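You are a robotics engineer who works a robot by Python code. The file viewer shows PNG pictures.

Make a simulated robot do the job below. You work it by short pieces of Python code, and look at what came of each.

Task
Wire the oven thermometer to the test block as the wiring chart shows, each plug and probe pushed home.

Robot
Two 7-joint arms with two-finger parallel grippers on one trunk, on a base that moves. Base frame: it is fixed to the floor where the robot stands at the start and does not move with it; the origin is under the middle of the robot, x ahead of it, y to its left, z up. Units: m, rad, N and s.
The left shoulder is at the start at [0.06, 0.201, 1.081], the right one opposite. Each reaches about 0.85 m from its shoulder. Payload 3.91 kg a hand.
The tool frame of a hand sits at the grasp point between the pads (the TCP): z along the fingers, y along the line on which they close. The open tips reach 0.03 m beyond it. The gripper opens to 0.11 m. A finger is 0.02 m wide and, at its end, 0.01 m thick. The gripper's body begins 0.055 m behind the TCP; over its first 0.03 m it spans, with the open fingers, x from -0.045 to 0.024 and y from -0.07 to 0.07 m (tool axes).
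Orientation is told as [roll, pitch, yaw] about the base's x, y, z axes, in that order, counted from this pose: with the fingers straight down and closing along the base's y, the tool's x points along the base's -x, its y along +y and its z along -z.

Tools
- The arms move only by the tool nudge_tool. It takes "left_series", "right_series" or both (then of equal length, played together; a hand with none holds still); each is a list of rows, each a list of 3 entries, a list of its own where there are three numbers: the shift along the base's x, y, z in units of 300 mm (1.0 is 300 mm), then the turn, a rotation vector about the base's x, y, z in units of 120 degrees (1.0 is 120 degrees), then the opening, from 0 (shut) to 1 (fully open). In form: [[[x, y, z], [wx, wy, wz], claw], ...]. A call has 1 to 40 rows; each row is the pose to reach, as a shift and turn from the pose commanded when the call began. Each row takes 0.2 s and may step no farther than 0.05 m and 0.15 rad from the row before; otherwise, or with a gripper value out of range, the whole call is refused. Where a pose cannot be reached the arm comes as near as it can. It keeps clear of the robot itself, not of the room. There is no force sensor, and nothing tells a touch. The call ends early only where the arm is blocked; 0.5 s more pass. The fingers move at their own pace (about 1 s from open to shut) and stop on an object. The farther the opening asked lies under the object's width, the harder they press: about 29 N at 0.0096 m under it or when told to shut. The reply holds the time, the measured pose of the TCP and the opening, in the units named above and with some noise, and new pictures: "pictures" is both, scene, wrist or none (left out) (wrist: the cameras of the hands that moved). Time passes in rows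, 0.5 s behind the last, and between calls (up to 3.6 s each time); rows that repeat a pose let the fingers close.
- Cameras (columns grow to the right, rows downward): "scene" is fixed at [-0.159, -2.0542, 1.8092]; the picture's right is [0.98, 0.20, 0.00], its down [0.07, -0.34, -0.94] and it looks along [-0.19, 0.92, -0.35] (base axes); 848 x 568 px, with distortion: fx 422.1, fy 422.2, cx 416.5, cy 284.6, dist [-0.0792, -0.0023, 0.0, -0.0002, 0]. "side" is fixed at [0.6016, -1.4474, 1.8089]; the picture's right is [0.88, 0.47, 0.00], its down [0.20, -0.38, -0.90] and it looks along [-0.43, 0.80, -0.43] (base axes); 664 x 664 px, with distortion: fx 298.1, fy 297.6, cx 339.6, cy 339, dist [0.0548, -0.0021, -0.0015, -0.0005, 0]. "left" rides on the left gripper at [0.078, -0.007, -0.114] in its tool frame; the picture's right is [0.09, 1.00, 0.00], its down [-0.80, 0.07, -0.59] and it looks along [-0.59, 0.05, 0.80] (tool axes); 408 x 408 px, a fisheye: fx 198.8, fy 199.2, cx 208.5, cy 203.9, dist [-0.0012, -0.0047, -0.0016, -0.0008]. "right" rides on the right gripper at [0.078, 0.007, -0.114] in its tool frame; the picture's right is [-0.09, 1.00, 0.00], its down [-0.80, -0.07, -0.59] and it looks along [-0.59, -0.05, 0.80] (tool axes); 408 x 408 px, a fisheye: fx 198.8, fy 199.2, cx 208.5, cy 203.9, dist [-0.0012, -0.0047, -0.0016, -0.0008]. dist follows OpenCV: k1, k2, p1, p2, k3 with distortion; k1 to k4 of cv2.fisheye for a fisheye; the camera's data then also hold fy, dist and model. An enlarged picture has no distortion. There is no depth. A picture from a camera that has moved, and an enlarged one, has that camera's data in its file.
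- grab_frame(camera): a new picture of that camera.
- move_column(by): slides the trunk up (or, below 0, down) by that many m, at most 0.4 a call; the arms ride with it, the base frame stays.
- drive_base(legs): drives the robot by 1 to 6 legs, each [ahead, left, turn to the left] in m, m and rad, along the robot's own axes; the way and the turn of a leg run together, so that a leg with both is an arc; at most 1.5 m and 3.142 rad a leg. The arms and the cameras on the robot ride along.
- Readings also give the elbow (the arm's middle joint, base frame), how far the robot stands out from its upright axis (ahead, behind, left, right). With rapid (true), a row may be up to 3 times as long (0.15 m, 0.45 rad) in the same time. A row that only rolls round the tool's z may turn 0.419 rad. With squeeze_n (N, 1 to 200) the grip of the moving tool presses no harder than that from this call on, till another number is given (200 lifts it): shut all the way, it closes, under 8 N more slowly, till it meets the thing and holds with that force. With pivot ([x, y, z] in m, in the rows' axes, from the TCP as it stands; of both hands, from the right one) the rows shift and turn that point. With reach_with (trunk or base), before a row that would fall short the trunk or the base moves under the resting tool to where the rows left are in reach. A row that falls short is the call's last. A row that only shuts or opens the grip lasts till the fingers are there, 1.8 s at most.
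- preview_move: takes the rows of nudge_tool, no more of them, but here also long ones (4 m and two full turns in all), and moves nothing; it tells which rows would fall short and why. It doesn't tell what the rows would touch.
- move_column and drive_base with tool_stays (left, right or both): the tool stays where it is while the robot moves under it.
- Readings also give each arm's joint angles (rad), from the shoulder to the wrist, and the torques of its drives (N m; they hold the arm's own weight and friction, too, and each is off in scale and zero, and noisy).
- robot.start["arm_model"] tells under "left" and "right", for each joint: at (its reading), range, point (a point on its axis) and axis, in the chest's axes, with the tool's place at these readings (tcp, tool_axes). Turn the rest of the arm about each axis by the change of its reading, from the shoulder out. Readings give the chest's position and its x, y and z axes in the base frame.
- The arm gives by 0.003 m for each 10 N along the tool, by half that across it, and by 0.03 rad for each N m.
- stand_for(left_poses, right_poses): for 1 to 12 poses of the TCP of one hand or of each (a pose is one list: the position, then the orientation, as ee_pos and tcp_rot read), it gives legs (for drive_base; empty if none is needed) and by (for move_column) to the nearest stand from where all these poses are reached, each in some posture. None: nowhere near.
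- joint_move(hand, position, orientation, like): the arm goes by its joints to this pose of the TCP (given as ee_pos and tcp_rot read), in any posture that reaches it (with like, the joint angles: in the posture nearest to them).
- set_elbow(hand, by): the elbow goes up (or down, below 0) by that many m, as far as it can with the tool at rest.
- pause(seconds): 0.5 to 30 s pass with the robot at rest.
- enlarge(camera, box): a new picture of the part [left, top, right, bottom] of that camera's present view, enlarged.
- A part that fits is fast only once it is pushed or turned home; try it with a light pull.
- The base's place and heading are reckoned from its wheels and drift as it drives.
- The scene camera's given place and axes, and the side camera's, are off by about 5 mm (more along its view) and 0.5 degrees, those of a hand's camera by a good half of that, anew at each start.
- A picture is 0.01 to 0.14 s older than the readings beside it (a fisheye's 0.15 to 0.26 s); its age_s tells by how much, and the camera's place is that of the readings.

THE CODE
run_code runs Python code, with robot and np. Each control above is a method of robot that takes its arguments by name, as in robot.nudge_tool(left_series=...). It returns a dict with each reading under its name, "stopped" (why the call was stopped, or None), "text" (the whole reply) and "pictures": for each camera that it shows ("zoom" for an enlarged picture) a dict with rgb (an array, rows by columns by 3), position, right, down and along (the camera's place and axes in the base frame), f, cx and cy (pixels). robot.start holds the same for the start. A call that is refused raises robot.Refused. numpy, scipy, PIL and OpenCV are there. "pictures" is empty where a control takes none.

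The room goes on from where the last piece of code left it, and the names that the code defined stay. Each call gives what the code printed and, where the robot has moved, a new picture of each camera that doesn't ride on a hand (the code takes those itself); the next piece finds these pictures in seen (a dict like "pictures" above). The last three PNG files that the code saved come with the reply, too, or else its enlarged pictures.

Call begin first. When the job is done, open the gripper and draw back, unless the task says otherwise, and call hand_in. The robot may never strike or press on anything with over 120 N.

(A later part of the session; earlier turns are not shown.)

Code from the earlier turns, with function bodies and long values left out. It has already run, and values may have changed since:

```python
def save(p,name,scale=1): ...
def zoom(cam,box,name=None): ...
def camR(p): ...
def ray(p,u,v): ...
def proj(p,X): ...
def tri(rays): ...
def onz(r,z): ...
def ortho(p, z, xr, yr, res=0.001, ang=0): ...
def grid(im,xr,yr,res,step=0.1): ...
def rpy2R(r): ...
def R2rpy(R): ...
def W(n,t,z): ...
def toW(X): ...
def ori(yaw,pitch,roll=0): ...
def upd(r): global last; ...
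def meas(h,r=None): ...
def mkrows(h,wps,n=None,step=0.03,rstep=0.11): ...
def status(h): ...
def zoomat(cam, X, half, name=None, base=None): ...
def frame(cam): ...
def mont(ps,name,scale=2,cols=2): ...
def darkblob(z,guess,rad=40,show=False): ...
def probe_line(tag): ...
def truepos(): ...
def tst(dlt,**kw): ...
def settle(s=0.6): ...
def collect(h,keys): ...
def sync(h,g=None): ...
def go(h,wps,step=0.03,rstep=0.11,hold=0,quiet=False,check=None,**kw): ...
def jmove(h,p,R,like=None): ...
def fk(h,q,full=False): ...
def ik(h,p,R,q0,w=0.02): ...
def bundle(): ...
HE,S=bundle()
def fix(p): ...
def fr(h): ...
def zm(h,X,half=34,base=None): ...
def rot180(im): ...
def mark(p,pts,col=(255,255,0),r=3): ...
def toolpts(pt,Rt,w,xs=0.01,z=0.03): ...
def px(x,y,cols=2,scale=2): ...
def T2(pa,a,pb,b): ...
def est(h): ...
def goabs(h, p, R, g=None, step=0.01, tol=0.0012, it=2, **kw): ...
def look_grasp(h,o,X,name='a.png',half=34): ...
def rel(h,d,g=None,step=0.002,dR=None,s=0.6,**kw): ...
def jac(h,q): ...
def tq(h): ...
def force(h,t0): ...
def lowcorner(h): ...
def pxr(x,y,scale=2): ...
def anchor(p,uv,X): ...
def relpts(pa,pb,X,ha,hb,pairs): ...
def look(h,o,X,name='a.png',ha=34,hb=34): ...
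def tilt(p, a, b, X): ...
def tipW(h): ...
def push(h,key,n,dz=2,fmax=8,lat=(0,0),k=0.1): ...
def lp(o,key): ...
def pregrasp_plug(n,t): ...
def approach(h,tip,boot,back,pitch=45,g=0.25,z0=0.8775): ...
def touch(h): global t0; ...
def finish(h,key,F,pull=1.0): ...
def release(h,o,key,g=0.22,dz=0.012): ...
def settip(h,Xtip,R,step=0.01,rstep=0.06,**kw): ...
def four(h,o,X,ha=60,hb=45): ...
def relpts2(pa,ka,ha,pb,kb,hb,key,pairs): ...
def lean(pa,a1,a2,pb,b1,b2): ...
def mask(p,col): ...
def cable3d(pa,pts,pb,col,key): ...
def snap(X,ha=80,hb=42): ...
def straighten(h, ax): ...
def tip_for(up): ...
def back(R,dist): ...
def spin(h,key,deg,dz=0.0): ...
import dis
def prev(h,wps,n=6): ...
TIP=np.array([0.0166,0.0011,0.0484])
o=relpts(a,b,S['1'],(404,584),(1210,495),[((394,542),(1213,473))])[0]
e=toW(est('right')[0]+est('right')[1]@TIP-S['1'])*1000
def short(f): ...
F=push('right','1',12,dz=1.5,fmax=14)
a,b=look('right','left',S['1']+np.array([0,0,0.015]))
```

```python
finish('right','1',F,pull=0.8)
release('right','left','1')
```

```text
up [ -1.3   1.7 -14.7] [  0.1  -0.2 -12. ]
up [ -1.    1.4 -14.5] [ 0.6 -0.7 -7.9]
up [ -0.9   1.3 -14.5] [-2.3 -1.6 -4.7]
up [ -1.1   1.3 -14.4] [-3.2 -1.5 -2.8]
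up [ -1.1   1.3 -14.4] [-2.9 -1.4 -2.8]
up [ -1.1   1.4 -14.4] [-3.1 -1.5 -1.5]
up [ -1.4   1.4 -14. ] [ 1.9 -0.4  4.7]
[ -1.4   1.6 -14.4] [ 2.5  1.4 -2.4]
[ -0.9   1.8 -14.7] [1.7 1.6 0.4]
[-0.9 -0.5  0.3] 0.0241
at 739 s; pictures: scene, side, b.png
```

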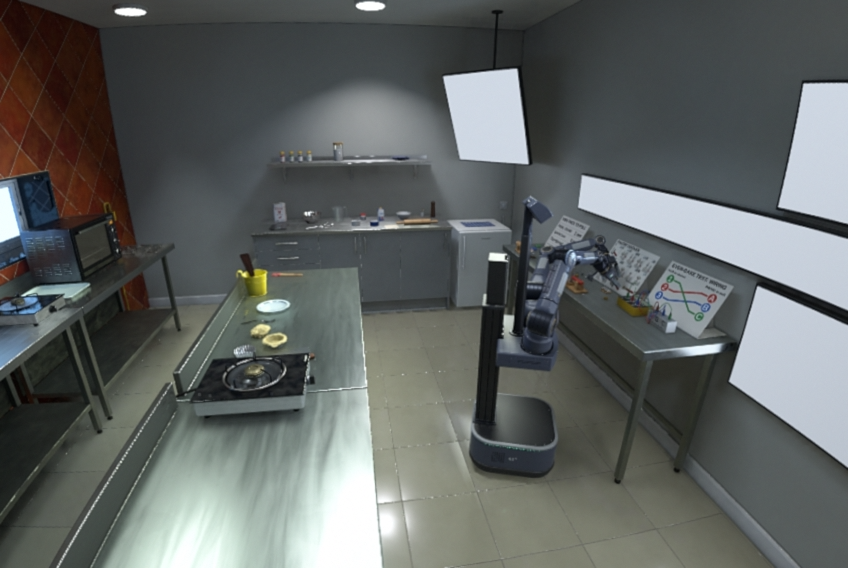

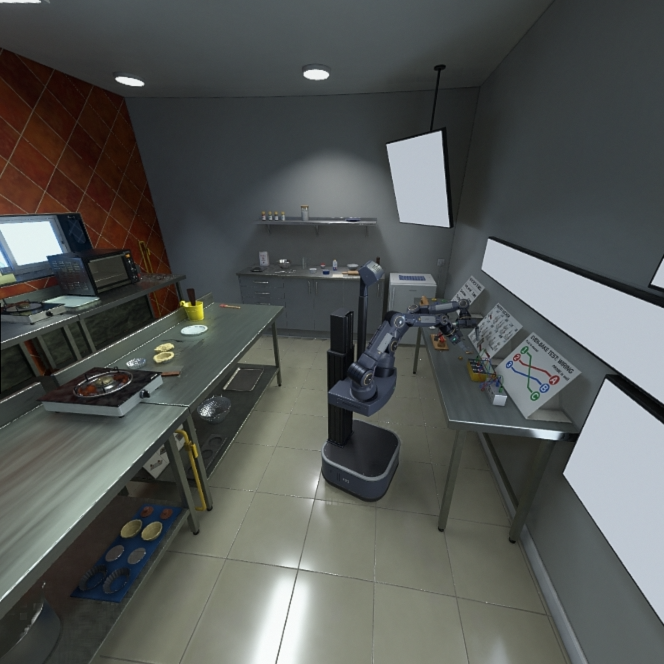

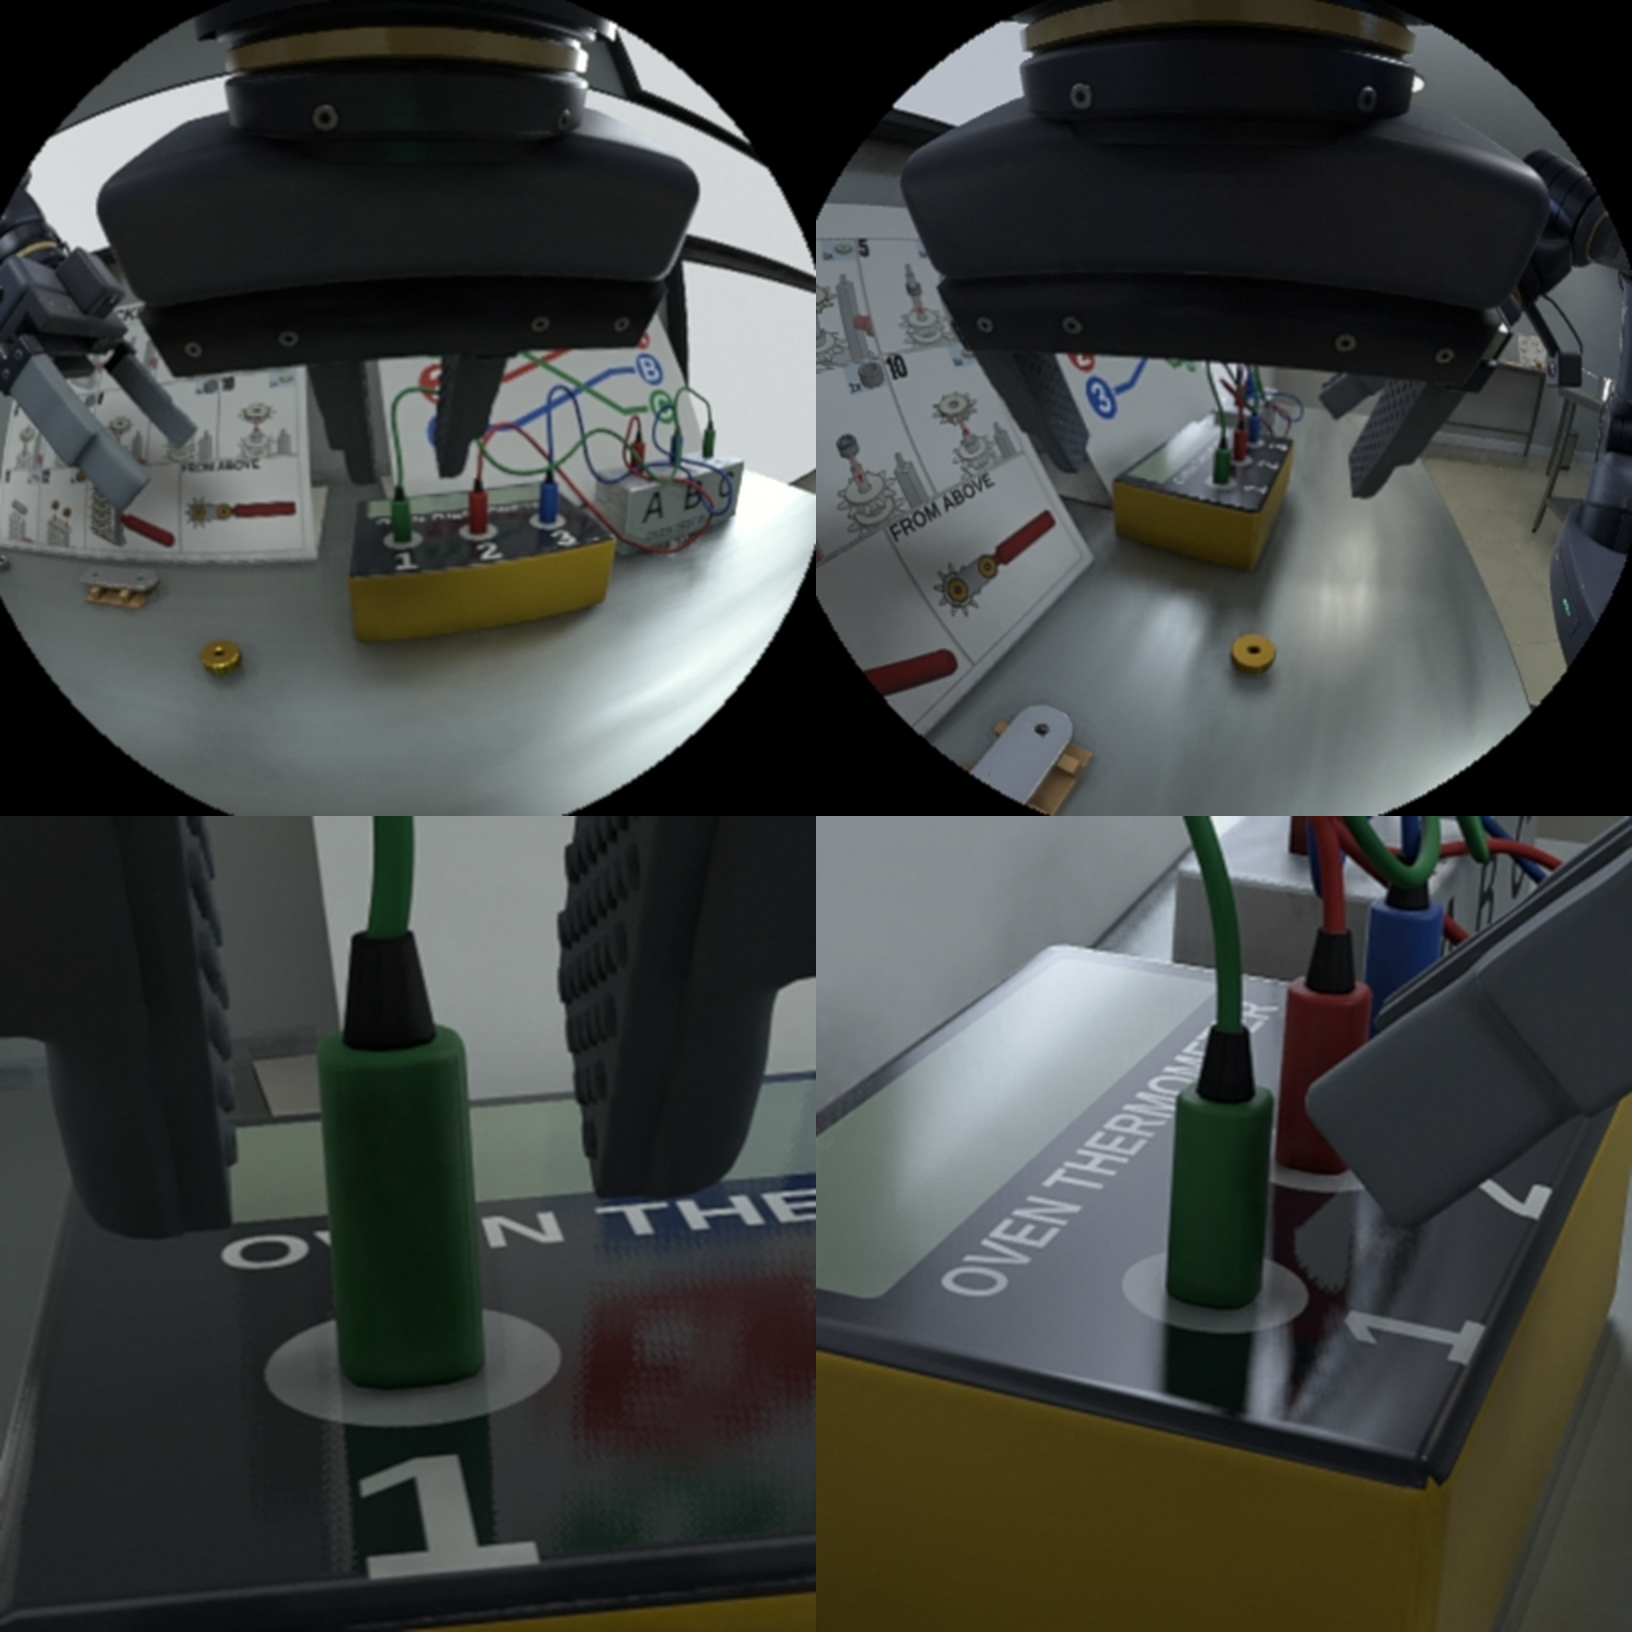

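```python
go('left',[(W(0.54,0.32,1.08),ori(-65,-32),1.0),(W(0.44,0.34,1.12),ori(-35,-20),1.0)],step=0.02)
go('right',[(W(0.50,0.075,1.00),ori(0,-45),1.0)],step=0.015,hold=2)
settle()
ims=[zm('right',S[k]+np.array([0,0,0.018]),34) for k in '123']
go('right',[(W(0.50,-0.02,1.01),ori(-5,-42),1.0),(W(0.52,-0.13,1.01),ori(-15,-40),1.0)],step=0.015,hold=2)
settle()
ims2=[zm('right',S[k]+np.array([0,0,0.018]),34) for k in 'ABC']
from PIL import Image
top=np.hstack([rot180(i['rgb']) for i in ims]); bot=np.hstack([rot180(i['rgb']) for i in ims2])
im=Image.fromarray(np.vstack([top,bot])); im=im.resize((int(im.width*1.35),int(im.height*1.35)),Image.LANCZOS); im.save('a.png')
f=fr('right'); 
z=robot.enlarge(camera='side',box=[465,320,595,450])['pictures']['zoom']
Image.fromarray(z['rgb']).save('c.png')
mont([rot180(f['rgb']),rot180(fr('left')['rgb'])],'b.png')
```

```text
left W [0.4431 0.34   1.1214] err mm [3.1271 0.0484 1.4   ] rot err [ 0.0016 -0.001   0.0036] grip 0.1101 q [-0.94 -0.45 -0.88  1.44 -0.59  1.62 -0.47]
right W [0.4994 0.0731 0.9955] err mm [-0.5818 -1.9335 -4.5   ] rot err [ 0.0021 -0.0046  0.0021] grip 0.1097 q [-1.34  0.86 -0.52  1.45 -0.5   0.6   0.99]
right W [ 0.5213 -0.1302  1.0086] err mm [ 1.2836 -0.2148 -1.4   ] rot err [-0.0019  0.0017 -0.0011] grip 0.1097 q [-1.1   0.63 -0.61  1.59 -0.49  0.64  0.84]
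at 748 s; pictures: scene, side, a.png, c.png, b.png
```

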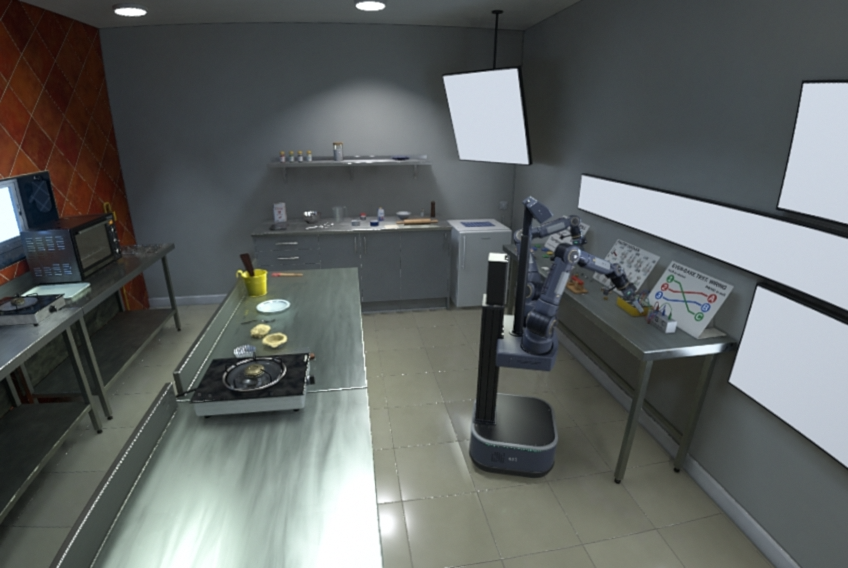

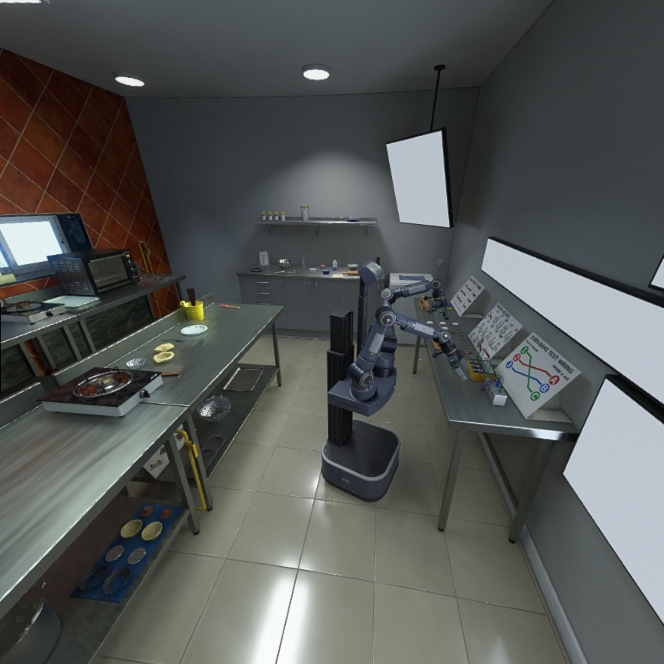

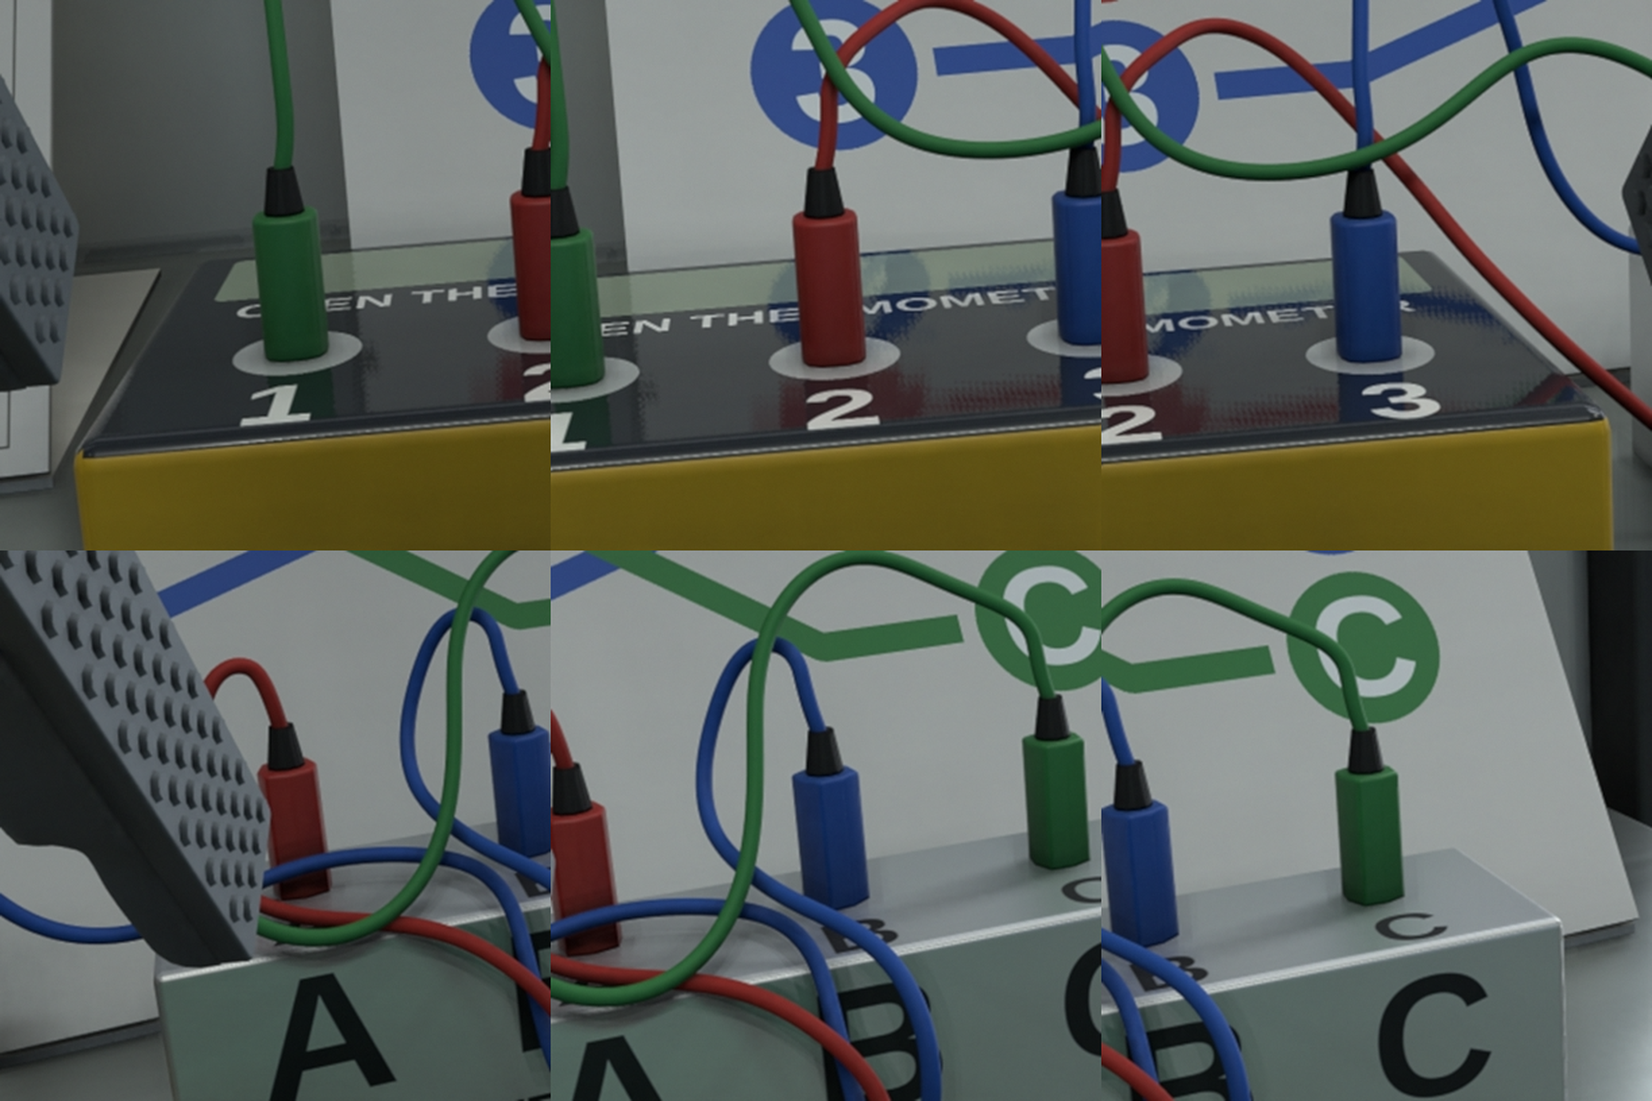

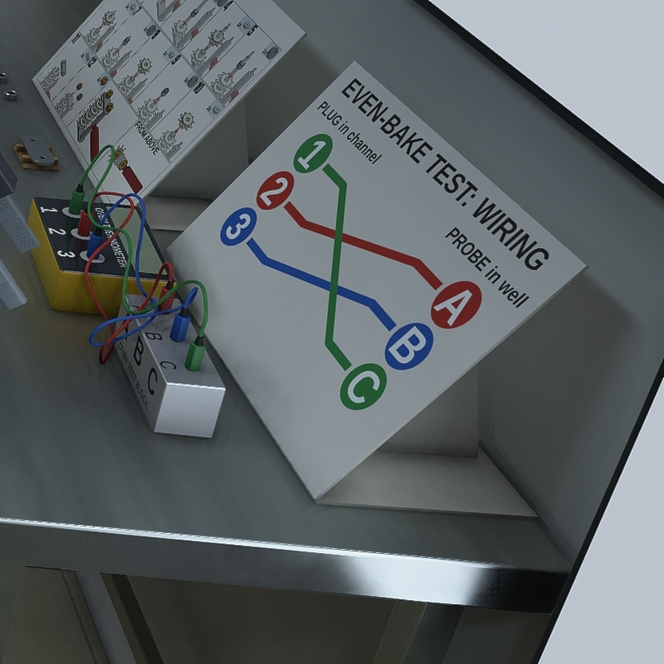

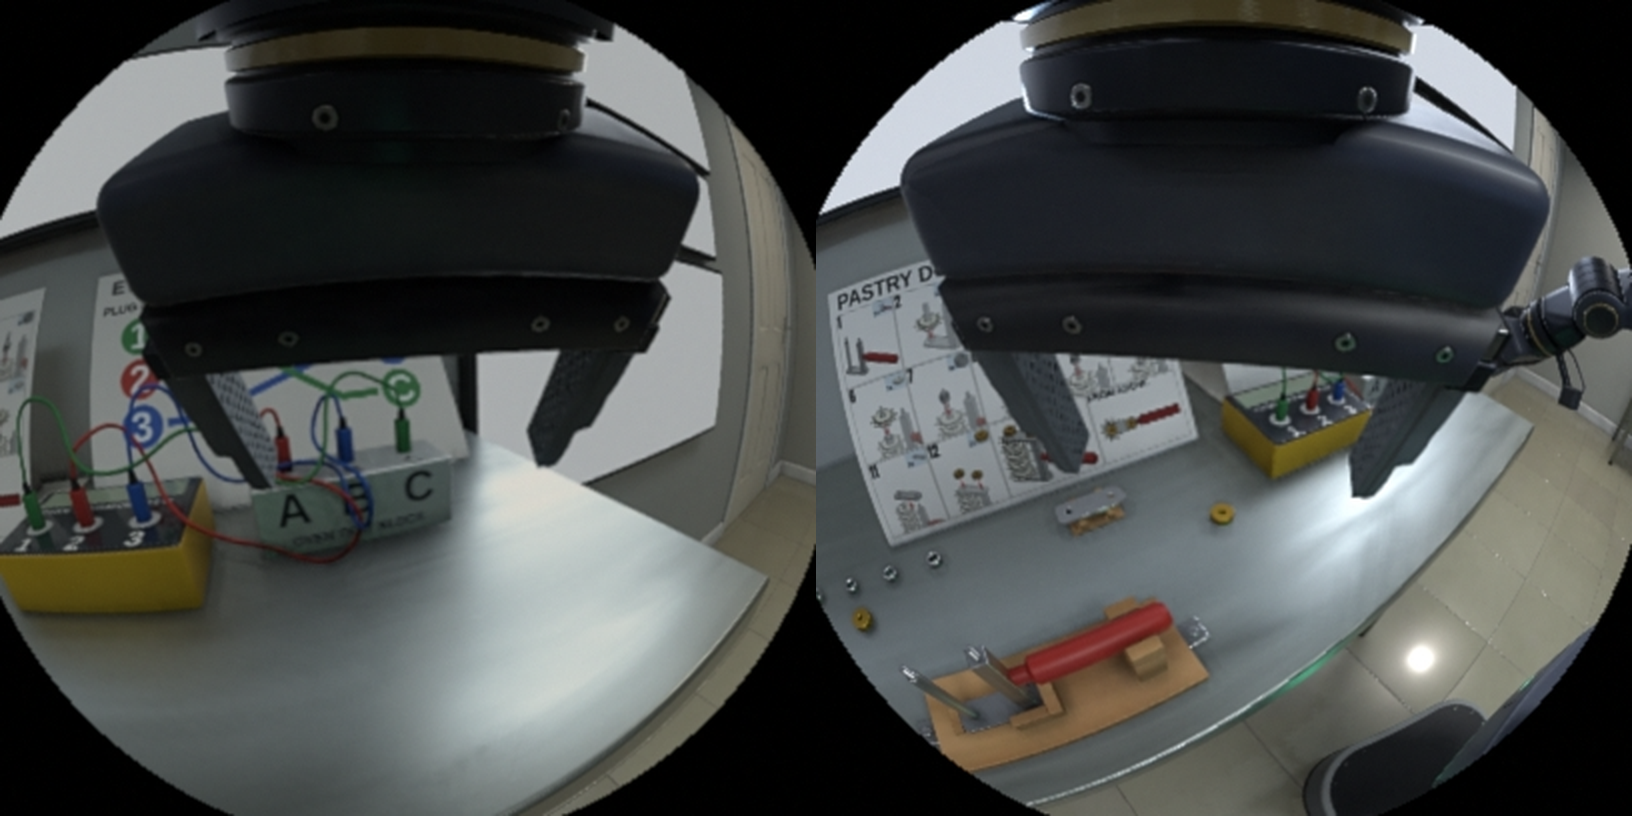

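```python
go('right',[(W(0.49,-0.10,1.06),ori(-8,-32),1.0)],step=0.015,hold=1)
settle()
zA=zm('right',S['A']+np.array([0,0,0.015]),34)
go('right',[(W(0.44,-0.12,1.12),ori(-5,-22),1.0)],step=0.015,hold=1)
robot.pause(seconds=5)
zB=zm('right',W(0.66,-0.03,0.94),62)
mont([rot180(zA['rgb']),rot180(zB['rgb'])],'a.png')
z=robot.enlarge(camera='side',box=[420,300,560,440])['pictures']['zoom']
Image.fromarray(z['rgb']).save('c.png')
```

```text
right W [ 0.4908 -0.0997  1.0601] err mm [0.795 0.301 0.1  ] rot err [ 0.0026  0.0001 -0.0028] grip 0.1097 q [-1.07  0.54 -0.47  1.46 -0.37  0.93  0.63]
right W [ 0.4395 -0.1184  1.1174] err mm [-0.5276  1.6077 -2.6   ] rot err [ 0.0011  0.0019 -0.0003] grip 0.1097 q [-1.04  0.43 -0.41  1.33 -0.28  1.28  0.47]
at 757 s; pictures: scene, side, a.png, c.png
```

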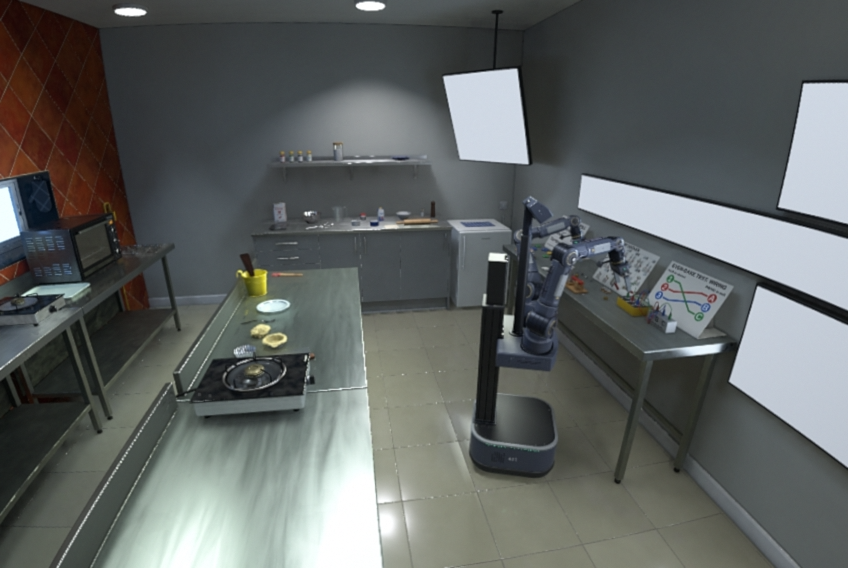

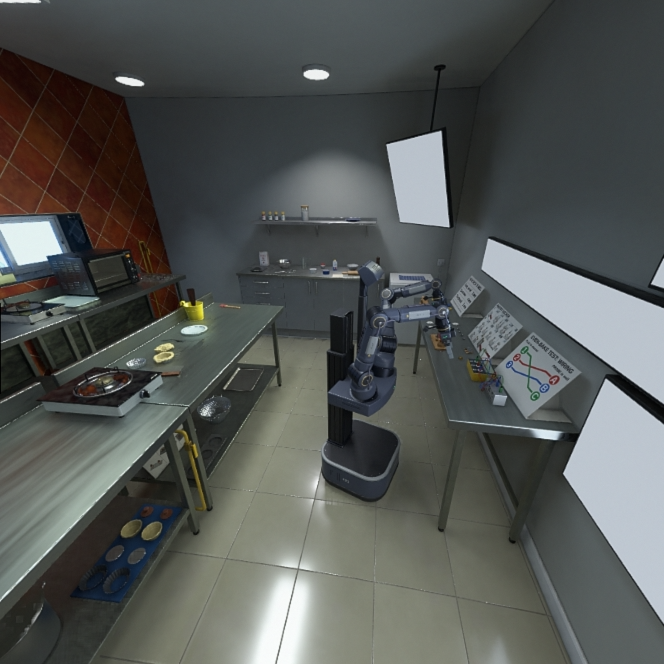

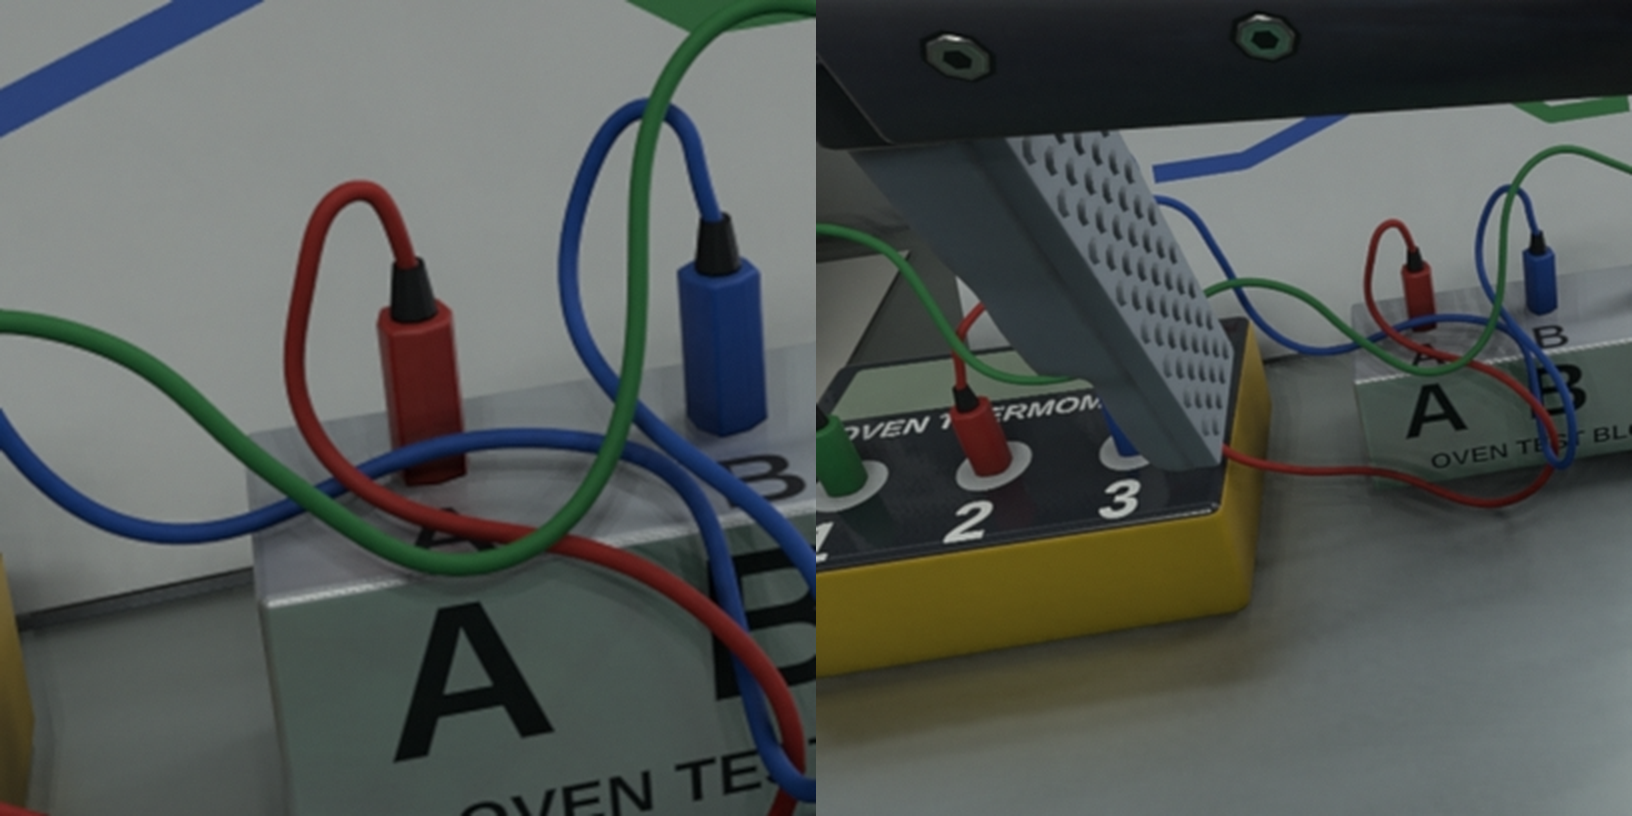

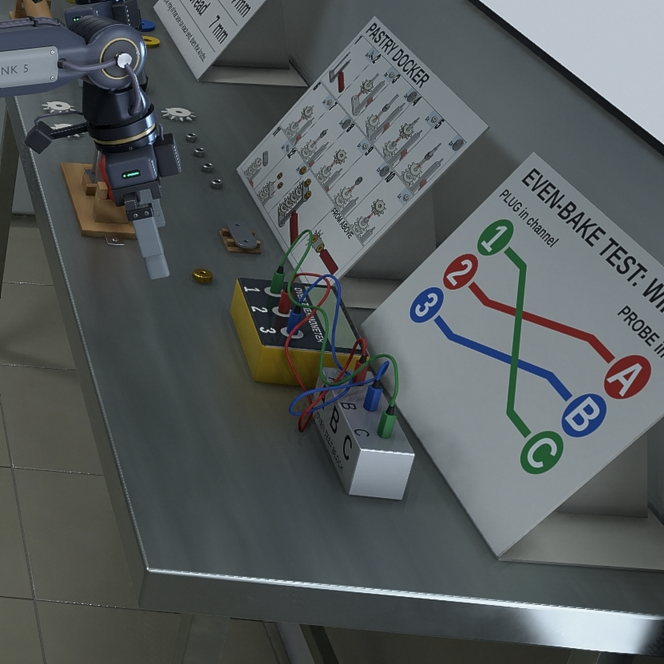

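Request:
hand_in()

```text
Handed in.
```

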